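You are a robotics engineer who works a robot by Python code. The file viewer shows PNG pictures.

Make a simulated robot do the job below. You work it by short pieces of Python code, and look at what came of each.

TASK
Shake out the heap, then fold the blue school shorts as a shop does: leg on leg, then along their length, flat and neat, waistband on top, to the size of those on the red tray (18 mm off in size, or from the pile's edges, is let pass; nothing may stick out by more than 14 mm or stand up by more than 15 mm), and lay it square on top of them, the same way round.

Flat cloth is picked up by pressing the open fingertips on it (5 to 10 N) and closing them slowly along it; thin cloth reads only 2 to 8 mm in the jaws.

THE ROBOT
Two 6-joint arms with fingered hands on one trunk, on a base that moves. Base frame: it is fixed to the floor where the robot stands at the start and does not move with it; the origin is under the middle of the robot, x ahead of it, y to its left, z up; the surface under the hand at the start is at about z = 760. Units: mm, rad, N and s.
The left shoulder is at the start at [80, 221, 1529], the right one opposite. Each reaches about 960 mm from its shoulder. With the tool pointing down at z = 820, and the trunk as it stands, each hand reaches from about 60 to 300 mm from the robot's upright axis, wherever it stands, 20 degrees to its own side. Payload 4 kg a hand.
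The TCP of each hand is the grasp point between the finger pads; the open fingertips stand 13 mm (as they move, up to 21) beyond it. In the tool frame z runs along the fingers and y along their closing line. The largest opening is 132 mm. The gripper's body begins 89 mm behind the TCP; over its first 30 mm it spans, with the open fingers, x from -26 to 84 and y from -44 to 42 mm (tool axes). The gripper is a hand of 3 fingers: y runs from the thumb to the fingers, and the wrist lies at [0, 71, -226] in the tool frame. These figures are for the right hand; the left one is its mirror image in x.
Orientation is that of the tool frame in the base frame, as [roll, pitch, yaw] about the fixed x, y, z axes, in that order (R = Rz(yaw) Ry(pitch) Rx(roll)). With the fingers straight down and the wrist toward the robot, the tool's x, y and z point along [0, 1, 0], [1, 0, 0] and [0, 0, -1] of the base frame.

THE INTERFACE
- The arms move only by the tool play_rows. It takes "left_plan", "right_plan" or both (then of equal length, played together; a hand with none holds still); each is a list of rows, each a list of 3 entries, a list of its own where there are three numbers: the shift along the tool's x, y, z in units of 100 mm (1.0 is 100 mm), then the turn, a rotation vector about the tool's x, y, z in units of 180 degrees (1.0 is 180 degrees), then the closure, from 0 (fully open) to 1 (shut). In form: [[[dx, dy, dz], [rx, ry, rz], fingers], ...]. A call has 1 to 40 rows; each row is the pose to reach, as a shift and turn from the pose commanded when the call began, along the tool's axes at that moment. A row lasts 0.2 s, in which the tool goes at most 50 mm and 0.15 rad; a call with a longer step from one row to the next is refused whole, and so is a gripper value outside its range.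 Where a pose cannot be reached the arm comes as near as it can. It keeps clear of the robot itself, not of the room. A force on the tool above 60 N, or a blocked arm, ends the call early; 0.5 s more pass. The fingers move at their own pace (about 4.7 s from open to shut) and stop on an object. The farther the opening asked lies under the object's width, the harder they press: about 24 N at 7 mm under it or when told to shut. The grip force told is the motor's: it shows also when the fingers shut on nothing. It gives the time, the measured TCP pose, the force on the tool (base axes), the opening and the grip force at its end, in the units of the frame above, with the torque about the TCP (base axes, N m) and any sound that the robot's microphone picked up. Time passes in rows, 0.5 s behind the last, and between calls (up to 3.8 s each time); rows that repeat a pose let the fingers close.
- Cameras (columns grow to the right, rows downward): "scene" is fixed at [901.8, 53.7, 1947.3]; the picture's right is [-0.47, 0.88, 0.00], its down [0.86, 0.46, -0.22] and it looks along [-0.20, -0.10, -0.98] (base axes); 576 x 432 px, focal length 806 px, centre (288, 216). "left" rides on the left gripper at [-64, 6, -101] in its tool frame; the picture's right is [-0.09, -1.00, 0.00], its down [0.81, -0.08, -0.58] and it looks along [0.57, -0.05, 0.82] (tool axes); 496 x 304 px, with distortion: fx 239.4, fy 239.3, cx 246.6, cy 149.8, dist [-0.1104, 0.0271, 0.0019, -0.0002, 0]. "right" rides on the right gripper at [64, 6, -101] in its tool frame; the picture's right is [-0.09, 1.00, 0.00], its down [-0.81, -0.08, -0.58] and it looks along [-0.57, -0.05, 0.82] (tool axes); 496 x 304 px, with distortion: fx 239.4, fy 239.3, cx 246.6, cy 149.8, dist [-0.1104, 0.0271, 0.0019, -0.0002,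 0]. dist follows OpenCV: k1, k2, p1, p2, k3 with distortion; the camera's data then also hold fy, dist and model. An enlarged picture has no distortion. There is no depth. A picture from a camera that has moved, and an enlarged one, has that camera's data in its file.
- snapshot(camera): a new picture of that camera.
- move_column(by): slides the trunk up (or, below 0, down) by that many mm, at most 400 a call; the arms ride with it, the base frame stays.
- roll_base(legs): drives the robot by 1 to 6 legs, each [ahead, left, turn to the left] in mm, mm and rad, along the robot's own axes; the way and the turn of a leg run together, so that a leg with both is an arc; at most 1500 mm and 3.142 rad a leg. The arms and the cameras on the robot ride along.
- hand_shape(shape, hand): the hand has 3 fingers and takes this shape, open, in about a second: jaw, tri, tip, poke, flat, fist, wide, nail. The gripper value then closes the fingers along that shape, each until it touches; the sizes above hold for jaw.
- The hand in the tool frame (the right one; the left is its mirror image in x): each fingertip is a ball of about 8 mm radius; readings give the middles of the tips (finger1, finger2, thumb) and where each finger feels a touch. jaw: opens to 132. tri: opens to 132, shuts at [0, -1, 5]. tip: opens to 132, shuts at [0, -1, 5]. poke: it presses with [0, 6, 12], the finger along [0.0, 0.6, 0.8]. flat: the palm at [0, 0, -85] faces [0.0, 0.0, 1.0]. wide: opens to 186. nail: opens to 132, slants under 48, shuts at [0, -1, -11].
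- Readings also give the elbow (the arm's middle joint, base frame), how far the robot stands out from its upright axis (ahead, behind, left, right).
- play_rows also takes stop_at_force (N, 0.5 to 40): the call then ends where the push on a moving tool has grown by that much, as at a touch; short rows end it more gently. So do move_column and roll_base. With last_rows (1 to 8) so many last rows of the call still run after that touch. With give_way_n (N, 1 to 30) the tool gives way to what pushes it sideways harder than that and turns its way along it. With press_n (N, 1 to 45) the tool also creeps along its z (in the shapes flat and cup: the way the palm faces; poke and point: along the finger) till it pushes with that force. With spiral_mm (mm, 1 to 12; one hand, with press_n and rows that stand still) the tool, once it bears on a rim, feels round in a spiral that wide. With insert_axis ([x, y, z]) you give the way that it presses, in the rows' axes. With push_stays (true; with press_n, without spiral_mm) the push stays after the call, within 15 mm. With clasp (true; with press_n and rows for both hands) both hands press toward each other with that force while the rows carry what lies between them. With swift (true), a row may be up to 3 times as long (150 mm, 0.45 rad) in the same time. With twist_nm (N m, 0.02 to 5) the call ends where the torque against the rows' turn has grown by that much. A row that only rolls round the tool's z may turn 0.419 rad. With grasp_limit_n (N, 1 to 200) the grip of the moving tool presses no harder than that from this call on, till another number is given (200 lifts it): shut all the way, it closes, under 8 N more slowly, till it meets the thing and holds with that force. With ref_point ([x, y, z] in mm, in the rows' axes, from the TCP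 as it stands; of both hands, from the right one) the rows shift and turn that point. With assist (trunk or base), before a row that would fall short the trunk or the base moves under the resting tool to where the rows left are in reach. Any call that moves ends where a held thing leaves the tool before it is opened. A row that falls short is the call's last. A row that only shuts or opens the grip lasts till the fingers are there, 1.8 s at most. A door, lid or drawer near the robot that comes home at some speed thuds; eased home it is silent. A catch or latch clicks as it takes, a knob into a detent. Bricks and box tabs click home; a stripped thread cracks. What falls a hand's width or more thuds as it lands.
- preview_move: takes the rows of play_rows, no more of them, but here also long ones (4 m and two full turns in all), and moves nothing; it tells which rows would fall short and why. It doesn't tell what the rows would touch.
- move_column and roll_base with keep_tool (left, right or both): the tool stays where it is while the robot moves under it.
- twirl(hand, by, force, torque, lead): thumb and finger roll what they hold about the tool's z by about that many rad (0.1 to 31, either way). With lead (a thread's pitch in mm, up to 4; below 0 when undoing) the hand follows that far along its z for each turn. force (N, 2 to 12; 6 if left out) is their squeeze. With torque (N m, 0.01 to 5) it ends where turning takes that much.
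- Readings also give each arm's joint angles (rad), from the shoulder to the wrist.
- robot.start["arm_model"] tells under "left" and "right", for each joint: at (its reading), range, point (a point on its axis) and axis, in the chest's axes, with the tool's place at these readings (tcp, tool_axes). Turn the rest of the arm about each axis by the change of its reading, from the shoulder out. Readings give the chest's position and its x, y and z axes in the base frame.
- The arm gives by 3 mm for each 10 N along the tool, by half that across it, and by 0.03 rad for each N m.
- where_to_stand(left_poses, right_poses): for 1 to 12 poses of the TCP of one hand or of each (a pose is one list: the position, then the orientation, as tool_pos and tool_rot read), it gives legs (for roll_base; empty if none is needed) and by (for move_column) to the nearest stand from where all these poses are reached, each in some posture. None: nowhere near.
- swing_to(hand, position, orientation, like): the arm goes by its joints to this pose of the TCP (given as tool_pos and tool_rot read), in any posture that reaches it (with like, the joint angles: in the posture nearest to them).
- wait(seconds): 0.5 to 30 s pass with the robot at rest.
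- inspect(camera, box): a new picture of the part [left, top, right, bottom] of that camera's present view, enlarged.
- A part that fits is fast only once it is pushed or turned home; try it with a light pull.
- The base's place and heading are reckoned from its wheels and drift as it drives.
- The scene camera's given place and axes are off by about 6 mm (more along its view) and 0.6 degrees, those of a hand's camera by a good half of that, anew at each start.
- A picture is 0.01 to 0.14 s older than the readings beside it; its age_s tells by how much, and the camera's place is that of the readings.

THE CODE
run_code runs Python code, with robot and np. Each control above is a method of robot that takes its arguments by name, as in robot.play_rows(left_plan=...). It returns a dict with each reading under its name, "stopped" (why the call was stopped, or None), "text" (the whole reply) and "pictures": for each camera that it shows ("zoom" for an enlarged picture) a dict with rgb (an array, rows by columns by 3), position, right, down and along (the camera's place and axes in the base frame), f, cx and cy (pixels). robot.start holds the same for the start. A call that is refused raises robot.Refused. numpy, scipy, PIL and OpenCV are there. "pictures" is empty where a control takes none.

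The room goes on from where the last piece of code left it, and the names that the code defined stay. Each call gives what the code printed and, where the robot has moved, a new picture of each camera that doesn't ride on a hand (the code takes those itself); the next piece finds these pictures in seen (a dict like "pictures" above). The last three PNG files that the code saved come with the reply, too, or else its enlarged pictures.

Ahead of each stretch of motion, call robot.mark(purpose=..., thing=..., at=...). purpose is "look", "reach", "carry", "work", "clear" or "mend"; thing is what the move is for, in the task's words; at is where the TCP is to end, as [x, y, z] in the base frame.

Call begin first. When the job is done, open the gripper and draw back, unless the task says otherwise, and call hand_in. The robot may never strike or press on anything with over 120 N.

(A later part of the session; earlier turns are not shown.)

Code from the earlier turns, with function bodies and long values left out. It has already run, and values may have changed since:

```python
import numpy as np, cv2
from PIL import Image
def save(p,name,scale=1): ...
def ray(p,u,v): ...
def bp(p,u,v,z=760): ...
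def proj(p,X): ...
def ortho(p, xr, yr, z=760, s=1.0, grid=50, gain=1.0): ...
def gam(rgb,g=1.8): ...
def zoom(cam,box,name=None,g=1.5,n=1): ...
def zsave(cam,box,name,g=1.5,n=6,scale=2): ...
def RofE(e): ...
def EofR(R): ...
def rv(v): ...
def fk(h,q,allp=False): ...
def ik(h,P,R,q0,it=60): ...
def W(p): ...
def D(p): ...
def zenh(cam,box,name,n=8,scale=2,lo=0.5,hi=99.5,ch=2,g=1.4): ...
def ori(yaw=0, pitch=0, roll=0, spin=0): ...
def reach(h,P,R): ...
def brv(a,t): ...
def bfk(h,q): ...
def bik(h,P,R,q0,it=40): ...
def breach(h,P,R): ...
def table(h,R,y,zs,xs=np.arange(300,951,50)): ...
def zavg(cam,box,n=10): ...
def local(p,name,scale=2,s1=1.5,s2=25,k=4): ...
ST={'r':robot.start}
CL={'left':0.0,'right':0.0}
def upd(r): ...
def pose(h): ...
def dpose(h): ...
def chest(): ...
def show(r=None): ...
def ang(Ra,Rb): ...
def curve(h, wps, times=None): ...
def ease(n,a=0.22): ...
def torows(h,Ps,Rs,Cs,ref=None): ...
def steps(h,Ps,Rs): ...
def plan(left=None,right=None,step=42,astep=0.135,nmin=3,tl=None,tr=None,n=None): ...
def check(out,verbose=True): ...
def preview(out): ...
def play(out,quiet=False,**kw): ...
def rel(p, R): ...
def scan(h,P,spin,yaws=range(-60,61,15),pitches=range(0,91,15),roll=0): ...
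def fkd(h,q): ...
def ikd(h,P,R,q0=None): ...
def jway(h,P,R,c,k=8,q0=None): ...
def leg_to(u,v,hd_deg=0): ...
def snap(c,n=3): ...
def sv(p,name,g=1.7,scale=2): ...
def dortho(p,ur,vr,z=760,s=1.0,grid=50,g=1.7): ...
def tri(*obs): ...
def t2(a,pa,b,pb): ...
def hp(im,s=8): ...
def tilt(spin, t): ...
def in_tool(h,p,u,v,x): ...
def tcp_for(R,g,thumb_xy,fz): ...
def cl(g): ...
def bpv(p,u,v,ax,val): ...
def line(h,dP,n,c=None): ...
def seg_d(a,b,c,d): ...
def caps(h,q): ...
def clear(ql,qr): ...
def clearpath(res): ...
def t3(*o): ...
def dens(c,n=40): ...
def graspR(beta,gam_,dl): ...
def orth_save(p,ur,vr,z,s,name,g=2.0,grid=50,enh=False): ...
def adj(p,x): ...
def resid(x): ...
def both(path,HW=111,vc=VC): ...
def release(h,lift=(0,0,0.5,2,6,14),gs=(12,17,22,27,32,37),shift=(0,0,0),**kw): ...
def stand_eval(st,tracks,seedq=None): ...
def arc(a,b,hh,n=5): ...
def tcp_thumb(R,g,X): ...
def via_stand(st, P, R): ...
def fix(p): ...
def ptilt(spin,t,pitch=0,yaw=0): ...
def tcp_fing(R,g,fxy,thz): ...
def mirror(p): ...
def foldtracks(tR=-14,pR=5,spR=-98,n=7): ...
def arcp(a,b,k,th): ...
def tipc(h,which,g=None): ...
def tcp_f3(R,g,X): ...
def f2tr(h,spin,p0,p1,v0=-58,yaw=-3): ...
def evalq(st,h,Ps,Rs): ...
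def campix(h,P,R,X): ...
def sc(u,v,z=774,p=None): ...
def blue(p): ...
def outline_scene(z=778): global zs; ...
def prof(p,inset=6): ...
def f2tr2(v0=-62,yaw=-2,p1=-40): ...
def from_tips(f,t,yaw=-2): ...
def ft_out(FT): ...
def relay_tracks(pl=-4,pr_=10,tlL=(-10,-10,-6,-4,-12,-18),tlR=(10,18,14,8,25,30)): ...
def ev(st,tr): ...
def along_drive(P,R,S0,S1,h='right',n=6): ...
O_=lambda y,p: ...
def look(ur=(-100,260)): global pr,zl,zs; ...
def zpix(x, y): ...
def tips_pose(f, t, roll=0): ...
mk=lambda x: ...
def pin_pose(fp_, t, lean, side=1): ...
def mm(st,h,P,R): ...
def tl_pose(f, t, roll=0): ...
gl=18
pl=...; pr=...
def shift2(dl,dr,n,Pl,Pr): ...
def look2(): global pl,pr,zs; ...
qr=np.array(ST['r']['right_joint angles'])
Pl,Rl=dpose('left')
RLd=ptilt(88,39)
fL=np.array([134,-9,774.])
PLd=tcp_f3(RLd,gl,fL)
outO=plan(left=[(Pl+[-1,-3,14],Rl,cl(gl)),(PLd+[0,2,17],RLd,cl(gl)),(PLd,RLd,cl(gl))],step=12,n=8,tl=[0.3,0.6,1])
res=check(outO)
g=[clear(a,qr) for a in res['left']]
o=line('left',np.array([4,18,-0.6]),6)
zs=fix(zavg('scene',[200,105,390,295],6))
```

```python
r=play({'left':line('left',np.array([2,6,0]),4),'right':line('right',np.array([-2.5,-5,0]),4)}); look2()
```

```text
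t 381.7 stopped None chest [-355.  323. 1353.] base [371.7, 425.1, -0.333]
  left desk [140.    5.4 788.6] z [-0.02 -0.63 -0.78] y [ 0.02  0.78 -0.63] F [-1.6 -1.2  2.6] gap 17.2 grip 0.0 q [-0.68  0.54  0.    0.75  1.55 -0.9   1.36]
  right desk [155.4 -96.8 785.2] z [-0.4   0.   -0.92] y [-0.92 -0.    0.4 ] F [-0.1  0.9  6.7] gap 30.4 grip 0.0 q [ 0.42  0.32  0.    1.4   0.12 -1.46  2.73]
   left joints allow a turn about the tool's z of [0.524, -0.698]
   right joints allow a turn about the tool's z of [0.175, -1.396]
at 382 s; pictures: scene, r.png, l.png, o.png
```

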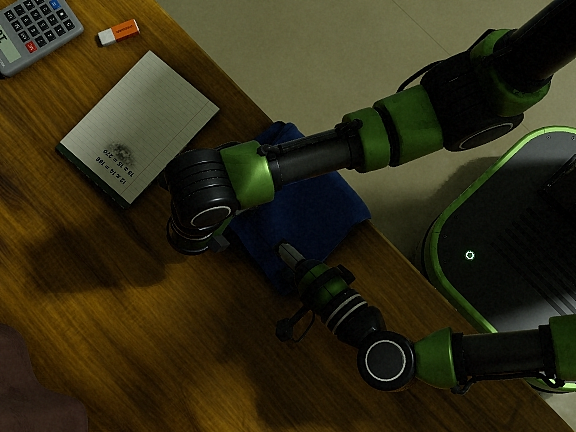

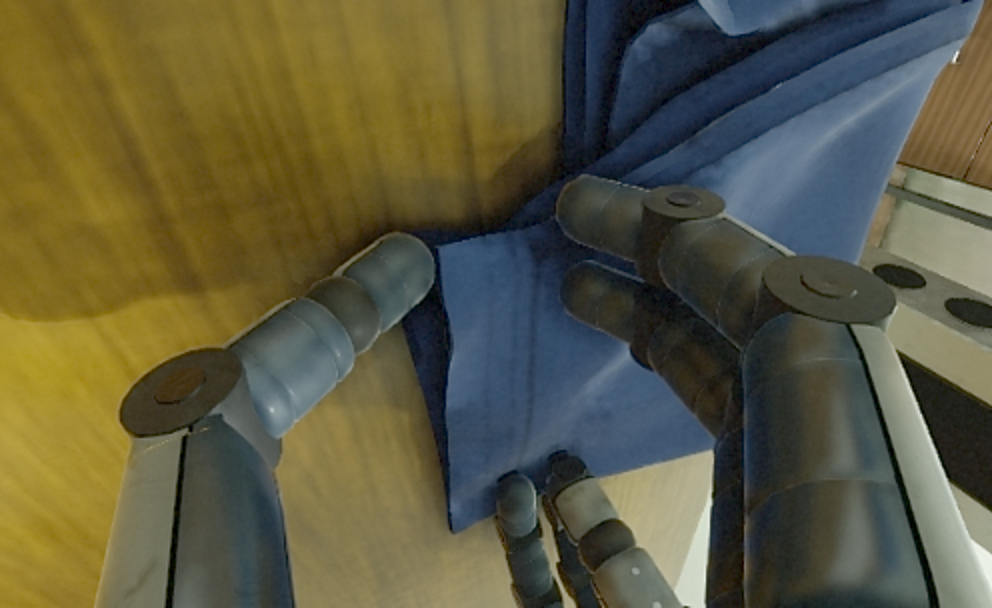

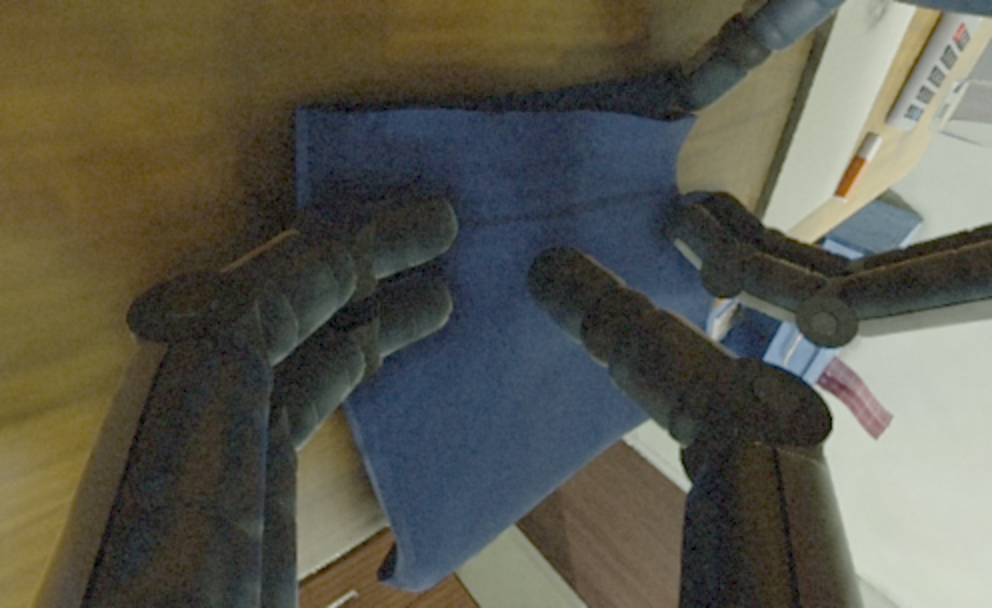

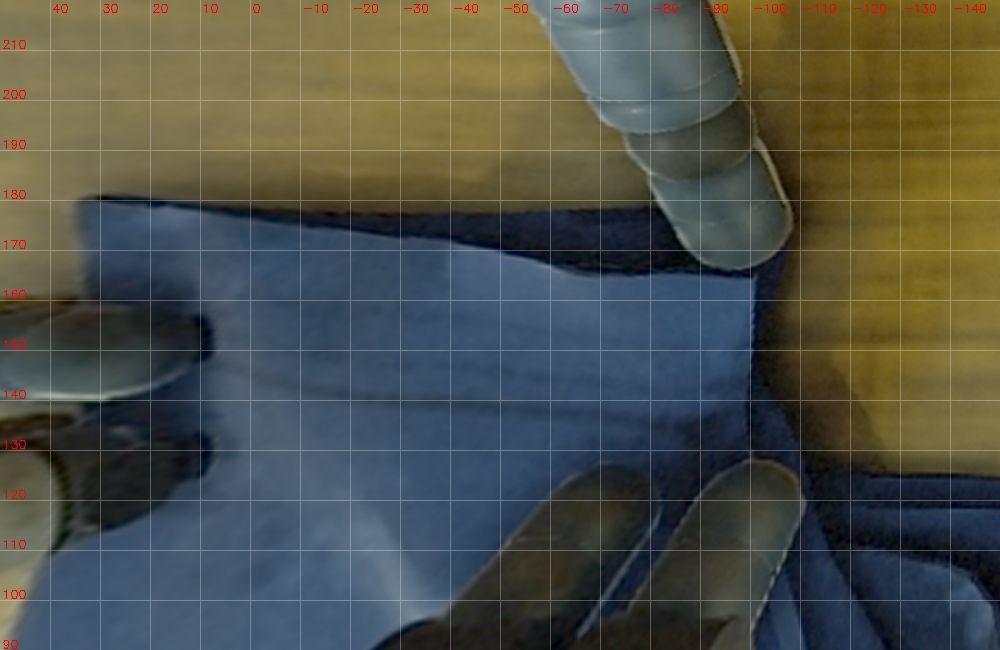

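```python
Pr,Rr=dpose('right'); g0=30.
f0=Pr+Rr@[0,g0/2+7.8,5.2]; t0=Pr+Rr@[0,-(g0/2+8.6),4.2]; print(f0.round(1),t0.round(1))
f1=np.array([t0[0]-46,t0[1]+1,773.]); t1=t0+[0,0,0.8]; t2=t0+[1,0,9]
seq=[(f0+(f1-f0)*s,t0+(t1-t0)*s) for s in (0.25,0.5,0.75,1)]+[(f1+[0,0,-1]*np.array(s),t1+(t2-t1)*s) for s in (0.4,0.8,1)]
x=[tips_pose(f,t) for f,t in seq]; x=[(a[0],a[1],g0) for a in x]
Pl,Rl=dpose('left'); RL2=ptilt(90,28); PL2=tcp_f3(RL2,gl,(150,27,769.5))
oL=plan(left=[(Pl+[0,0,14],Rl,cl(gl)),(PL2+[0,0,20],RL2,cl(gl)),(PL2,RL2,cl(gl))],n=9,tl=[0.3,0.6,1])['left']
nh=4; L=(np.r_[[Pl]*nh,oL[0]],np.r_[[Rl]*nh,oL[1]],np.full(nh+9,cl(gl)))
x=x+[x[-1]]*(len(L[0])-len(x))
outP={'left':L,'right':mk(x)['right']}
res=check(outP); g=[clear(a,b) for a,b in zip(res['left'],res['right'])]; print(min(g),steps('right',*outP['right'][:2]),steps('left',*L[:2]))
```

```text
[132.5 -96.9 789.6] [175.3 -96.7 771.9]
left rows 13 max err 0.0 min margin 0.67 at 0 end q [-0.7   0.58  0.    0.77  1.25 -0.85  1.61] max dq 0.15
right rows 13 max err 0.0 min margin 0.29 at 0 end q [ 0.55 -0.01  0.    1.73  0.47 -0.98  2.51] max dq 0.09
(36, 'th', 'palm') (np.float64(2.1561459692580756), np.float64(0.09761414185835865)) (np.float64(7.865099262017465), np.float64(0.0933183528386647))
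at 382 s; pictures: none, as the robot has not moved
```

```python
robot.mark(purpose='work',thing='blue school shorts (press the folds flat)',at=[float(x) for x in W(PL2)])
r=play(outP); look2()
```

```text
t 384.9 stopped None chest [-356.  323. 1353.] base [371.7, 425.1, -0.333]
  left desk [150.2  14.6 783.2] z [-0.   -0.47 -0.88] y [ 0.    0.88 -0.47] F [-0.8  1.5  5.9] gap 17.2 grip 0.1 q [-0.7   0.56  0.    0.81  1.23 -0.85  1.64]
  right desk [149.7 -97.4 780.1] z [ 0.16 -0.01 -0.99] y [-0.99  0.02 -0.16] F [0.3 0.2 4.4] gap 24.2 grip 0.6 q [ 0.56 -0.02  0.    1.74  0.47 -0.99  2.5 ]
   left joints allow a turn about the tool's z of [0.524, -0.698]
   right joints allow a turn about the tool's z of [0.349, -1.745]
at 385 s; pictures: scene, r.png, l.png, o.png
```

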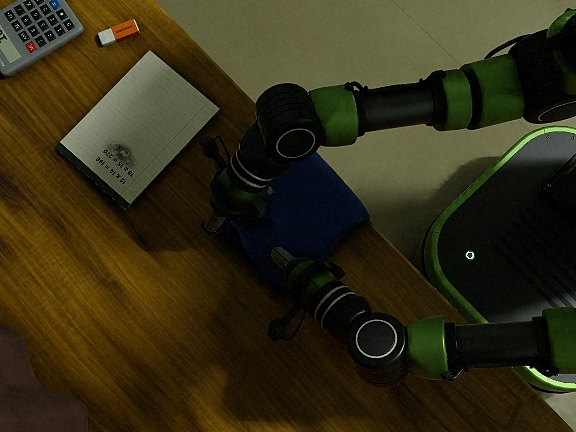

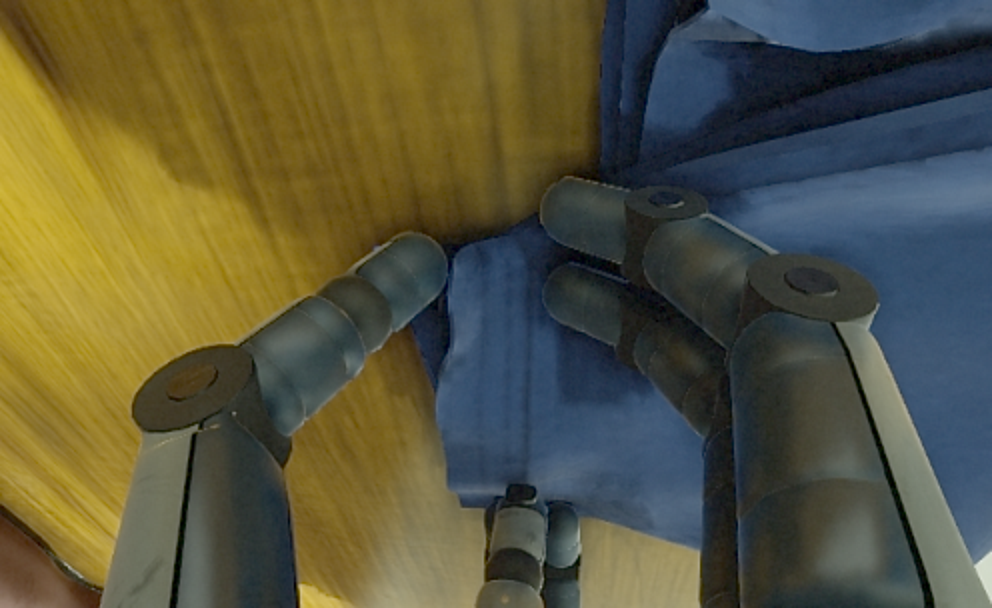

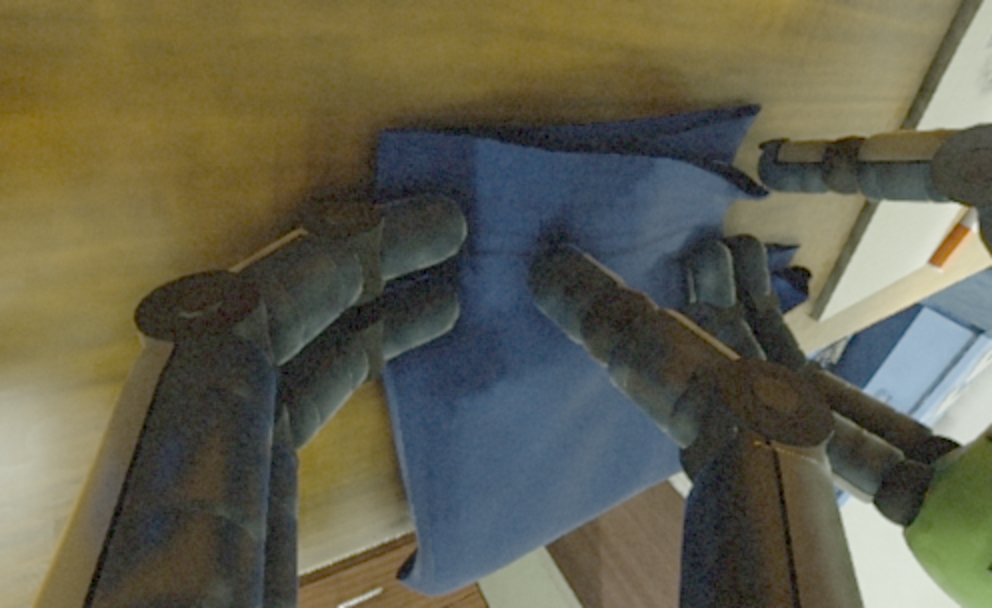

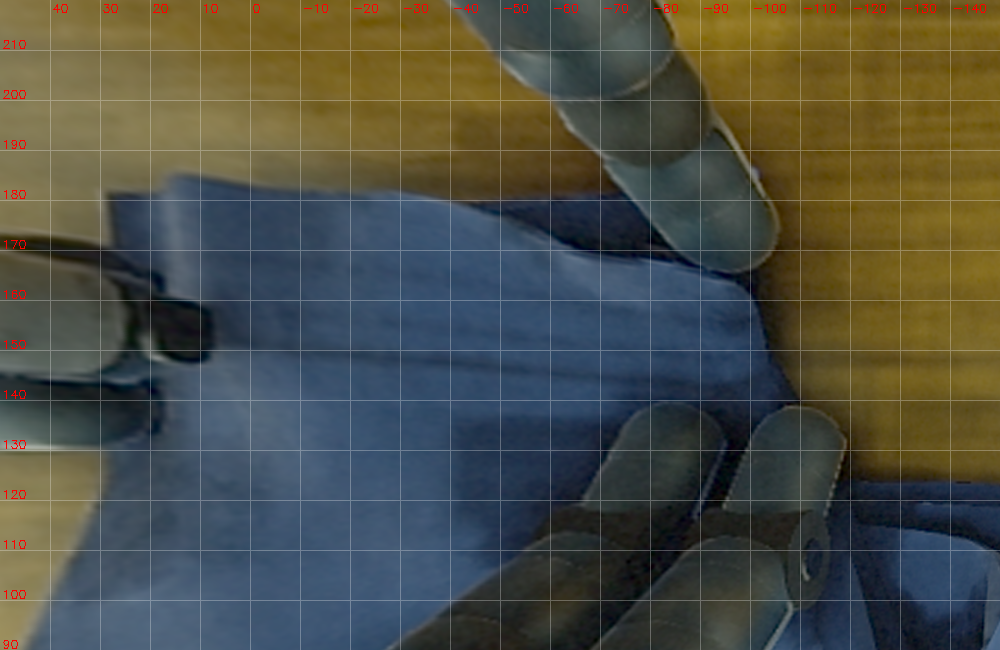

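```python
print('lowR',t3((pr,(377,246)),(pl,(759,104))),'topR',t3((pr,(455,252)),(pl,(768,193))),'L',t3((pr,(458,507)),(pl,(380,130))))
zs=fix(zavg('scene',[200,105,390,305],6)); Image.fromarray(dortho(zs,(-40,210),(-200,60),772,3.6,20,2.6)).save('o.png')
zl=zavg('left',[180,30,420,180],6); Image.fromarray(gam(zl['avg'],2.6)).resize((992,int(992*zl['rgb'].shape[0]/zl['rgb'].shape[1]))).save('z.png')
```

```text
lowR (array([188.1, -98.9, 763.3]), [0.6, 0.6]) topR (array([ 159.8, -103.7,  776.9]), [0.0, 0.0]) L (array([184.3,  36.2, 764.2]), [0.5, 0.5])
at 385 s; pictures: o.png, z.png
```

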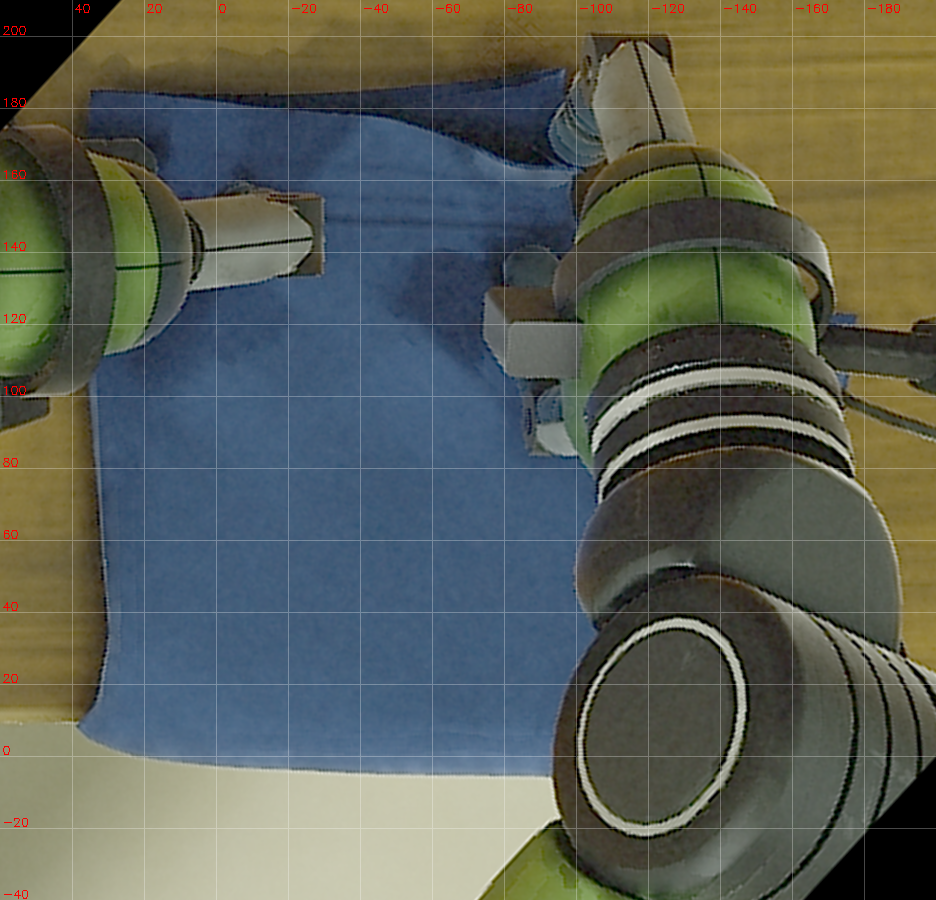

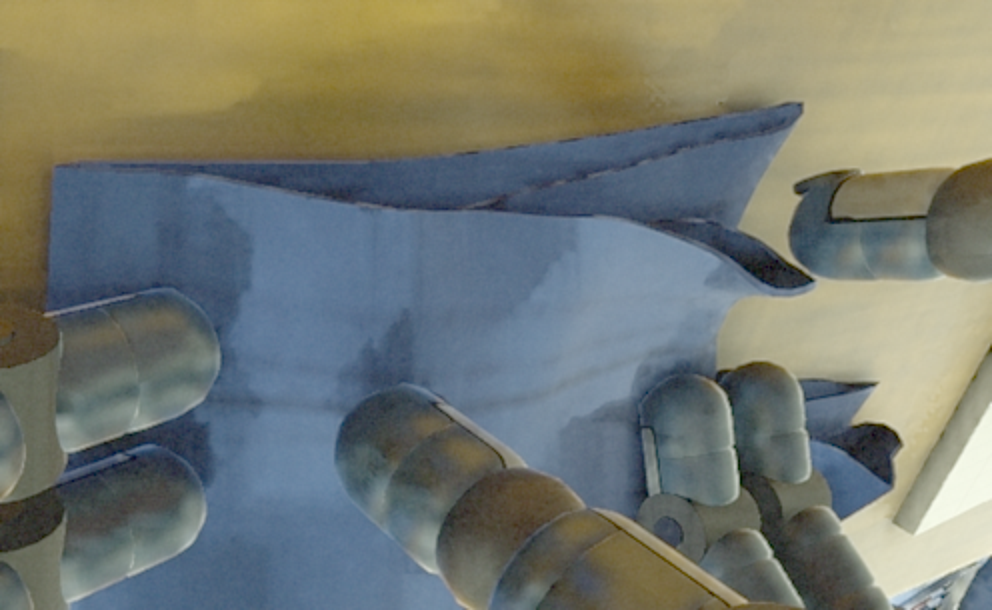

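```python
Pr,Rr=dpose('right'); gr=ST['r']['right_finger_gap']; f0=Pr+Rr@[0,gr/2+7.8,5.2]; t0=Pr+Rr@[0,-(gr/2+8.6),4.2]; print(f0.round(1),t0.round(1))
ss=np.linspace(0,1,5)[1:]
x=[tips_pose(f0+np.array([8,0,0])*s,t0+np.array([8+22,0,3])*s) for s in ss]; print([round(a[2]) for a in x])
o1={'right':mk(x)['right'],'left':line('left',np.array([8,0,0.5]),4)}
r=play(o1); look2()
zs=fix(zavg('scene',[200,105,390,305],6)); Image.fromarray(dortho(zs,(-40,210),(-200,60),772,3.6,20,2.6)).save('o.png')
```

```text
[130.9 -96.9 771.8] [170.8 -97.9 779.3]
[30, 35, 41, 46]
t 386.4 stopped None chest [-356.  323. 1353.] base [371.7, 425.0, -0.333]
  left desk [157.4  14.2 784. ] z [-0.   -0.47 -0.88] y [ 0.    0.88 -0.47] F [-2.4  0.4  6.8] gap 17.2 grip 0.0 q [-0.7   0.59  0.    0.76  1.25 -0.85  1.61]
  right desk [170.  -97.2 782. ] z [ 0.15  0.   -0.99] y [-0.99  0.02 -0.15] F [ 1.  -0.9  3.9] gap 49.5 grip 0.0 q [ 0.53  0.04  0.    1.69  0.46 -1.    2.53]
   left joints allow a turn about the tool's z of [0.524, -0.698]
   right joints allow a turn about the tool's z of [0.349, -1.745]
at 386 s; pictures: scene, r.png, l.png, o.png
```

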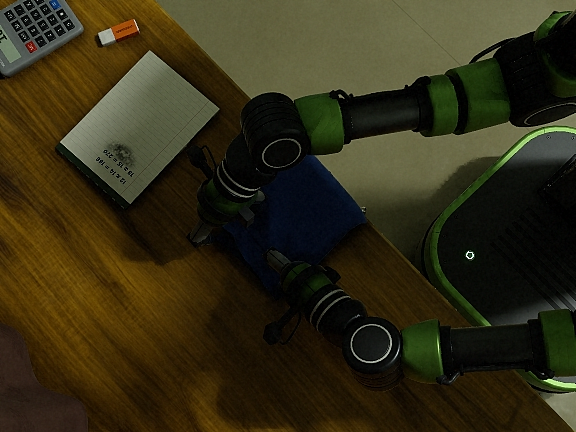

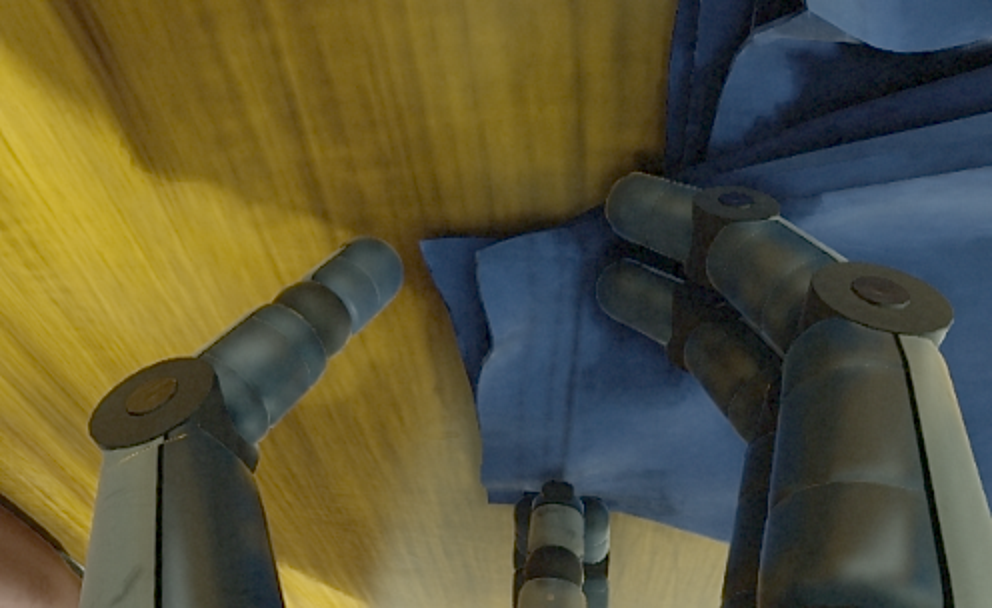

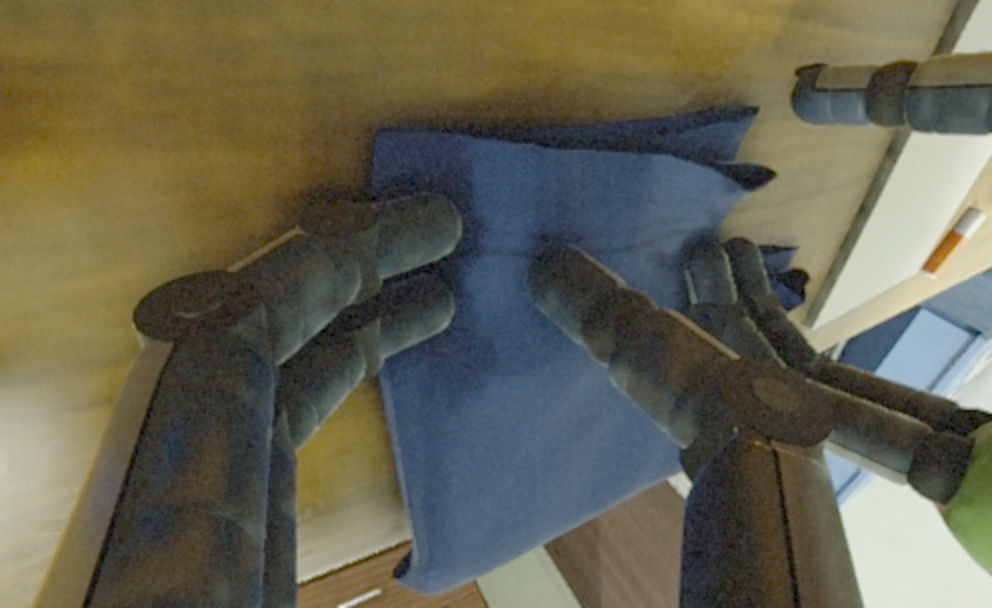

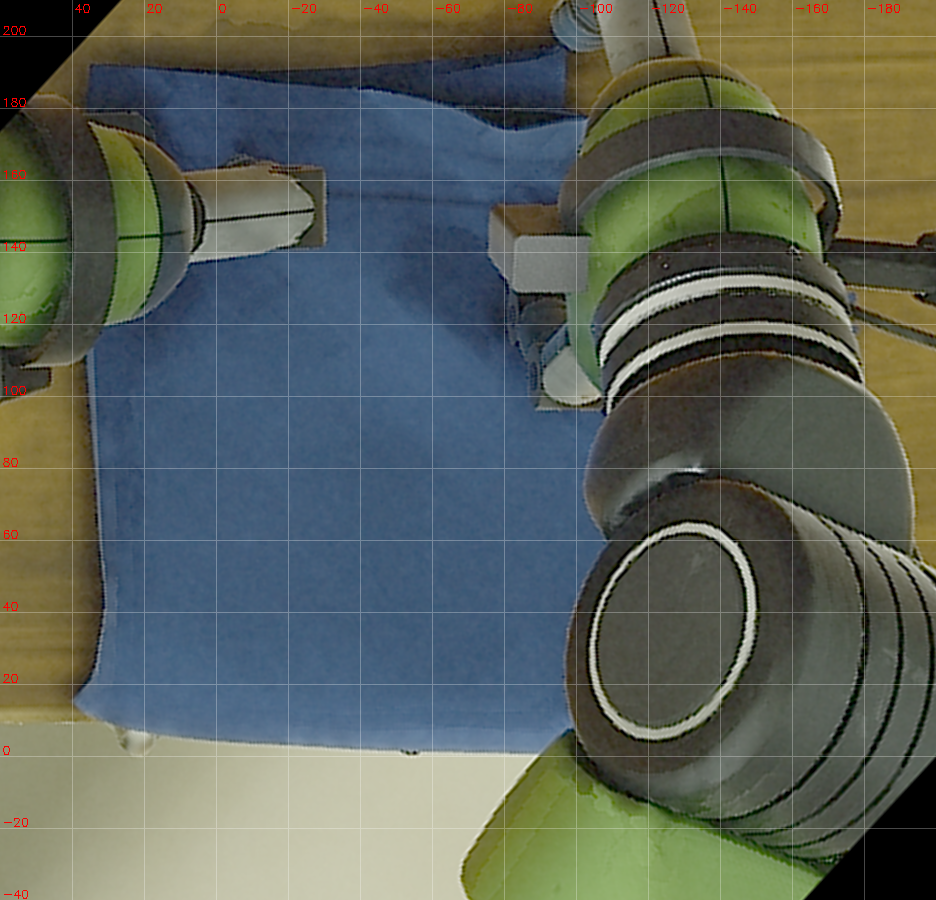

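```python
Pl,Rl=dpose('left'); Pr,Rr=dpose('right')
RL3=ptilt(90,22,pitch=-4); PL3=tcp_f3(RL3,gl,(32,4,769.5))
PR3,RR3,g3=tips_pose((16,-126,769.5),(60,-126,771.5))
outQ=plan(left=[(Pl+[-2,0,24],Rl,cl(gl)),((95,0,822),ptilt(90,25),cl(gl)),(PL3+[2,0,36],RL3,cl(gl)),(PL3,RL3,cl(gl))],
          right=[(Pr+[-2,0,26],Rr,cl(46)),((100,-115,826),ori(spin=180,pitch=3),cl(36)),(PR3+[2,0,42],RR3,cl(g3)),(PR3,RR3,cl(g3))],step=32,tl=[0.2,0.43,0.66,1],tr=[0.2,0.43,0.66,1])
res=check(outQ); g=[clear(a,b) for a,b in zip(res['left'],res['right'])]; print(min(g),g3); preview(outQ)
```

```text
left rows 16 max err 0.0 min margin 0.70 at 0 end q [-0.89  0.4   0.    1.11  0.94 -0.8   2.07] max dq 0.11
right rows 16 max err 0.0 min margin 0.43 at 4 end q [ 0.76 -0.13  0.    1.88  0.5  -1.22  2.34] max dq 0.08
(40, 'th', 'palm') 27.64543109109048
every row is in reach
left fingertips at the last pose, as now bent (base frame): [[643.0, -11.0, 766.0], [621.0, -2.0, 767.0], [623.0, -36.0, 781.0]]
right fingertips at the last pose, as now bent (base frame): [[557.0, -130.0, 767.0], [567.0, -108.0, 767.0], [624.0, -141.0, 769.0]]
at 386 s; pictures: scene
```

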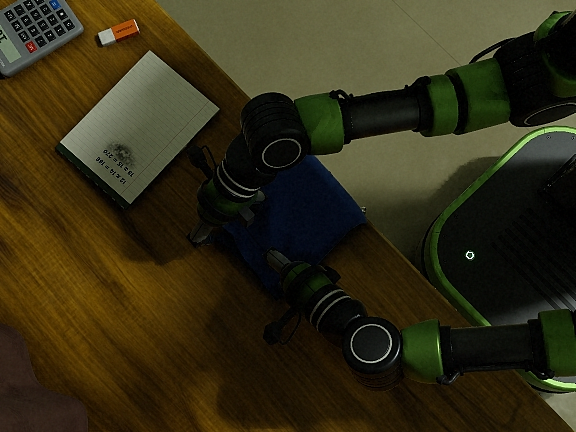

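```python
PL3=tcp_f3(RL3,gl,(33,4,772)); PR3,RR3,g3=tips_pose((18,-126,771.5),(62,-126,773.5))
outQ=plan(left=[(Pl+[-2,0,26],Rl,cl(gl)),((95,0,824),ptilt(90,25),cl(gl)),(PL3+[2,0,36],RL3,cl(gl)),(PL3,RL3,cl(gl))],
          right=[(Pr+[-2,0,28],Rr,cl(46)),((100,-115,828),ori(spin=180,pitch=3),cl(36)),(PR3+[2,0,42],RR3,cl(g3)),(PR3,RR3,cl(g3))],step=32,tl=[0.2,0.43,0.66,1],tr=[0.2,0.43,0.66,1])
r=play(outQ)
def look3(ur=(-40,220)):
    global pr,pl,zs
    pr=snap('right',3); sv(pr,'r.png',2.0); pl=snap('left',5); sv(pl,'l.png',2.4)
    zs=fix(zavg('scene',[190,100,400,310],6)); Image.fromarray(dortho(zs,ur,(-200,60),772,3.6,20,2.6)).save('o.png')
look3()
```

```text
t 390.2 stopped None chest [-357.  324. 1353.] base [371.7, 425.1, -0.333]
  left desk [ 34.4  -8.5 784.7] z [-0.06 -0.38 -0.92] y [-0.03  0.93 -0.38] F [-1.1  1.4  9.9] gap 17.6 grip 0.1 q [-0.9   0.39  0.    1.13  0.92 -0.8   2.09]
  right desk [  38.5 -125.2  781.3] z [ 0.02 -0.01 -1.  ] y [-1.    0.   -0.02] F [-1.1  0.2 14.5] gap 28.9 grip 0.1 q [ 0.76 -0.14  0.    1.9   0.5  -1.23  2.35]
   left joints allow a turn about the tool's z of [1.745, -0.524]
   right joints allow a turn about the tool's z of [0.524, -1.222]
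at 390 s; pictures: scene, r.png, l.png, o.png
```

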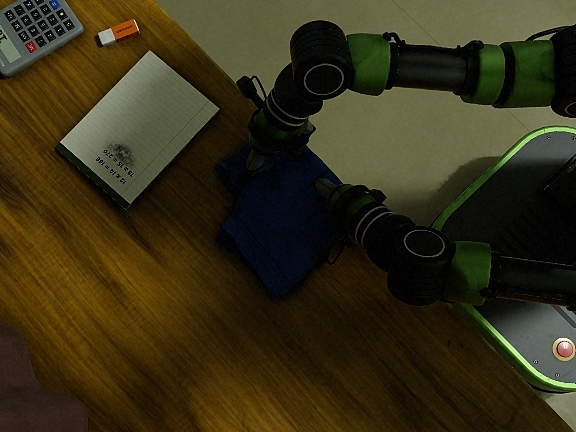

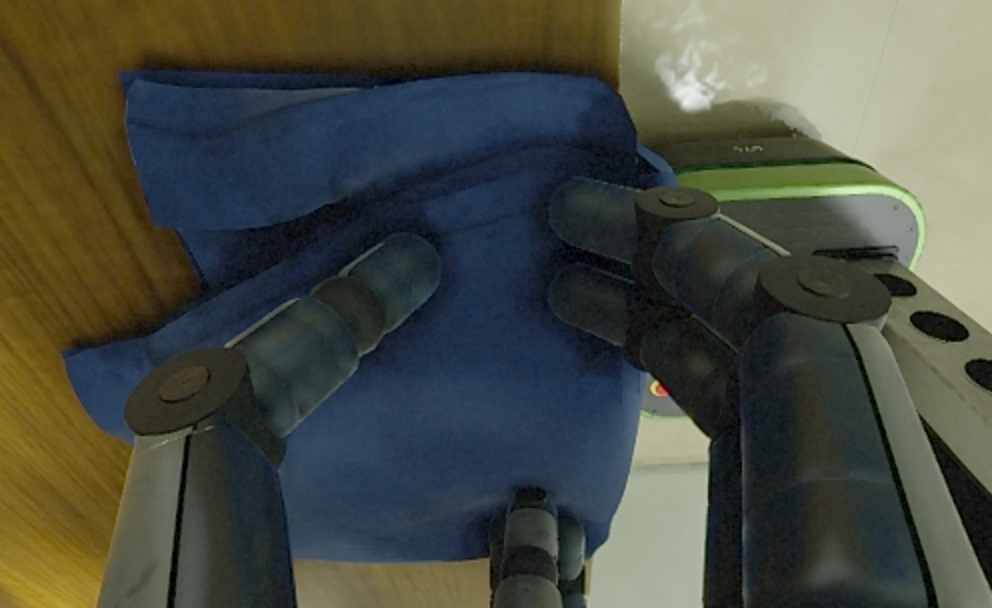

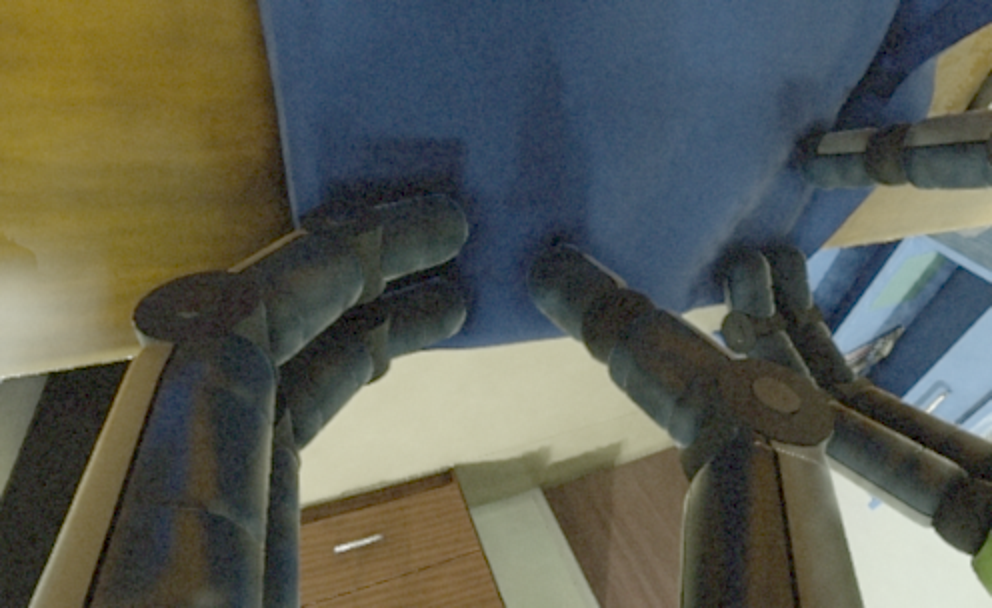

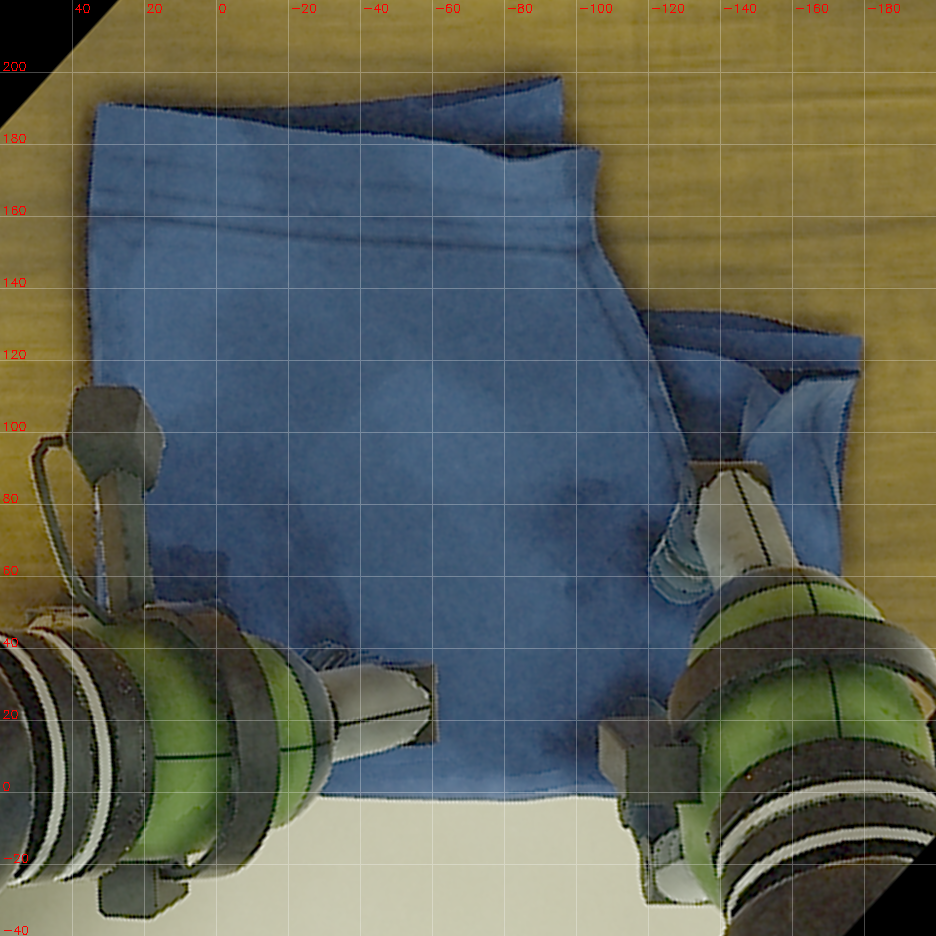

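```python
Pr,Rr=dpose('right'); gr=28.; f0=Pr+Rr@[0,gr/2+7.8,5.2]; t0=Pr+Rr@[0,-(gr/2+8.6),4.2]
Pl,Rl=dpose('left'); piv=Pl+Rl@[-12,gl/2+7.8,5.2]; print(piv.round(),t0.round())
n=7; s=(1-np.cos(np.linspace(0,1,n+1)[1:]*np.pi))/2; a=np.minimum(1,np.linspace(0,1,n+1)[1:]*2.4)
RsR=np.array([rv([0,np.radians(11)*k,0])@Rr for k in a]); PsR=np.array([t0+[-21*si,0,1.8*k]+R_@Rr.T@(Pr-t0) for si,k,R_ in zip(s,a,RsR)])
RsL=np.array([rv([0,np.radians(13)*k,0])@Rl for k in a]); PsL=np.array([piv+[-23*si,0,0.8*k]+R_@Rl.T@(Pl-piv) for si,k,R_ in zip(s,a,RsL)])
outR={'left':(PsL,RsL,np.full(n,CL['left'])),'right':(PsR,RsR,np.full(n,CL['right']))}
res=check(outR); clearpath(res); print((PsR[-1]+RsR[-1]@[0,gr/2+7.8,5.2]).round(),(PsL[-1]+RsL[-1]@[12,gl/2+7.8,5.2]).round(),(PsL[-1]+RsL[-1]@[0,-gl/2-8.6,4.2]).round())
```

```text
[ 46.   5. 773.] [  61. -125.  778.]
left rows 7 max err 0.0 min margin 0.83 at 6 end q [-0.86  0.45  0.    1.03  1.05 -0.9   2.17] max dq 0.05
right rows 7 max err 0.0 min margin 0.53 at 2 end q [ 0.7  -0.07  0.    1.88  0.33 -1.4   2.45] max dq 0.06
arm gap (42, 'th', 'palm') at 0 end (43, 'th', 'palm')
[  -4. -125.  786.] [ -0.   5. 781.] [ 15. -26. 790.]
at 390 s; pictures: none, as the robot has not moved
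```

```python
robot.mark(purpose='work',thing='blue school shorts (slide the fold over the desk edge for the grip)',at=[float(x) for x in W(PsR[-1])])
r=play(outR); look3((-50,210))
st=(-357,324,0,1353)
for P,p,yw in [((-55,-72,772),70,0),((-4,-72,772),70,0),((-55,-72,772),62,0),((-55,-72,772),70,-8),((-30,-72,880),35,0),((20,-72,990),25,0)]:
    print(P,p,yw,evalq(st,'right',[P],[ori(pitch=p,yaw=yw)]))
```

```text
t 392.4 stopped None chest [-356.  324. 1353.] base [371.7, 425.1, -0.333]
  left desk [ 16.1  -9.3 788. ] z [-0.27 -0.37 -0.89] y [-0.11  0.93 -0.36] F [1.7 0.8 9.2] gap 17.6 grip 0.1 q [-0.87  0.44  0.    1.05  1.03 -0.9   2.18]
  right desk [  20.  -125.7  784.4] z [-0.16 -0.01 -0.99] y [-0.99  0.    0.16] F [ 1.8 -0.6  8.2] gap 28.1 grip 0.0 q [ 0.72 -0.09  0.    1.89  0.34 -1.39  2.44]
   left joints allow a turn about the tool's z of [1.047, -0.524]
   right joints allow a turn about the tool's z of [0.349, -1.047]
(-55, -72, 772) 70 0 (array([[ 1.35517063, -0.51630521,  0.        ,  1.92406928,  0.52418539,
        -1.32244587, -1.46490719]]), array([0.51232937]))
(-4, -72, 772) 70 0 (array([[ 1.09892783, -0.47140796,  0.        ,  1.89809071,  0.49143909,
        -1.21520157, -1.22364521]]), array([0.66753929]))
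(-55, -72, 772) 62 0 (array([[ 1.23933214, -0.51635453,  0.        ,  1.99783006,  0.36644499,
        -1.36617539, -1.29382909]]), array([0.56779994]))
(-55, -72, 772) 70 -8 (array([[ 1.30735149, -0.58061237,  0.        ,  1.95655178,  0.51147713,
        -1.20286782, -1.31353366]]), array([0.56014851]))
(-30, -72, 880) 35 0 (array([[0., 0., 0., 0., 0., 0., 0.]]), array([-1.]))
(20, -72, 990) 25 0 (array([[0., 0., 0., 0., 0., 0., 0.]]), array([-1.]))
at 392 s; pictures: scene, r.png, l.png, o.png
```

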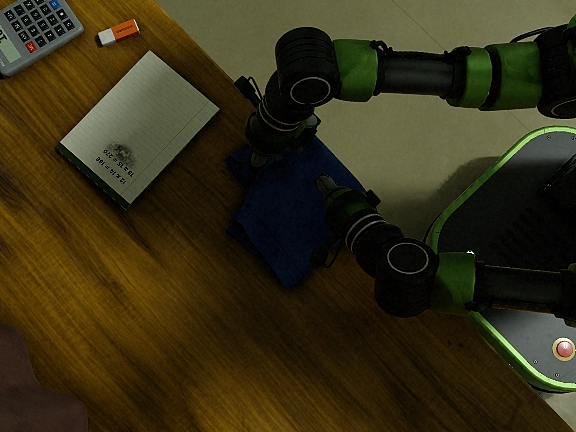

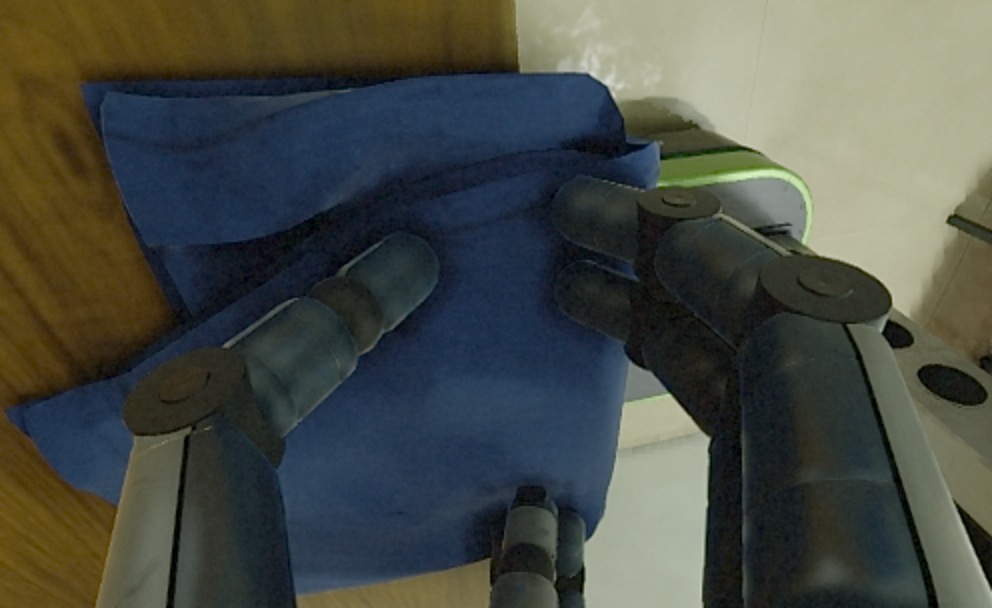

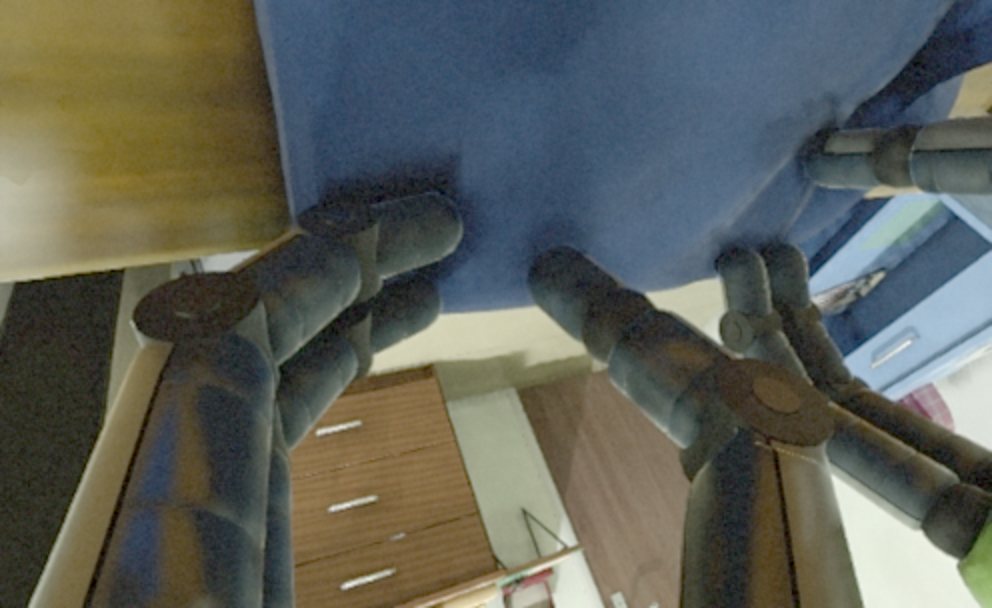

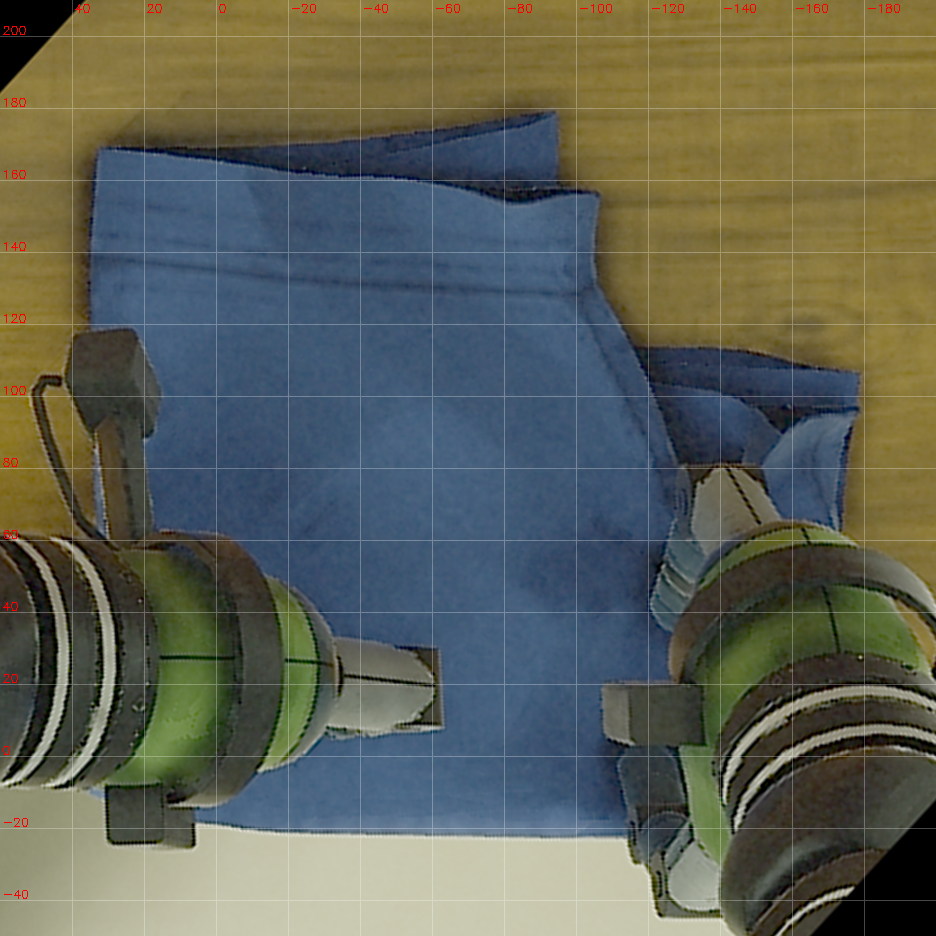

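```python
def Rf(p,yaw,Y=0): return rv([0,0,np.radians(Y)])@rv([0,np.radians(90-p),0])@ori(yaw=yaw,pitch=90)
def m2(st,h,P,R):
    q,m=evalq(st,h,[P],[R]); return '%4.2f/%5.2f/%4.2f'%(m[0],q[0][1],q[0][3]) if m[0]>0 else '       -       '
print('pick-up, left')
for yaw in (-10,-20,-30,-40):
    print(yaw,[m2((-356,324,0,1353),'left',P,Rf(p,yaw)) for P,p in [((-50,-50,772),70),((-4,-68,772),70),((10,-60,860),65),((40,-40,960),60)]])
print('lay, left')
for yaw in (-20,-30):
  for v in (650,750,850,950):
    print(yaw,v,[m2((-356,v,0,1353),'left',P,Rf(p,yaw)) for P,p in [((160,730,960),65),((115,730,870),60),((85,730,812),50),((30,745,830),55)]])
```

```text
pick-up, left
-10 ['0.38/ 0.63/0.57', '       -       ', '0.50/ 0.58/0.98', '0.35/ 0.57/1.33']
-20 ['0.40/ 0.46/0.86', '0.48/ 0.57/0.67', '0.54/ 0.46/1.17', '0.42/ 0.47/1.47']
-30 ['0.44/ 0.34/1.03', '0.53/ 0.44/0.88', '0.58/ 0.36/1.29', '0.51/ 0.39/1.58']
-40 ['0.50/ 0.25/1.13', '0.58/ 0.35/0.99', '0.64/ 0.29/1.37', '0.59/ 0.32/1.64']
lay, left
-20 650 ['0.30/-0.18/2.27', '0.41/-0.33/2.16', '0.48/-0.33/2.06', '0.35/-0.54/2.21']
-20 750 ['0.40/-0.08/2.17', '0.50/-0.21/2.06', '0.52/-0.22/1.97', '0.44/-0.40/2.13']
-20 850 ['0.41/ 0.07/2.00', '0.56/-0.04/1.90', '0.54/-0.05/1.80', '0.58/-0.20/1.97']
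-20 950 ['0.45/ 0.26/1.75', '0.59/ 0.16/1.65', '0.59/ 0.16/1.56', '0.58/ 0.03/1.74']
-30 650 ['0.34/-0.17/2.23', '0.45/-0.31/2.12', '0.45/-0.32/2.02', '0.39/-0.52/2.17']
-30 750 ['0.40/-0.10/2.16', '0.51/-0.23/2.05', '0.56/-0.24/1.95', '0.45/-0.43/2.12']
-30 850 ['0.47/ 0.04/2.02', '0.63/-0.08/1.91', '0.62/-0.09/1.82', '0.58/-0.25/1.99']
-30 950 ['0.52/ 0.21/1.80', '0.67/ 0.11/1.70', '0.67/ 0.10/1.60', '0.69/-0.04/1.78']
at 392 s; pictures: none, as the robot has not moved
```

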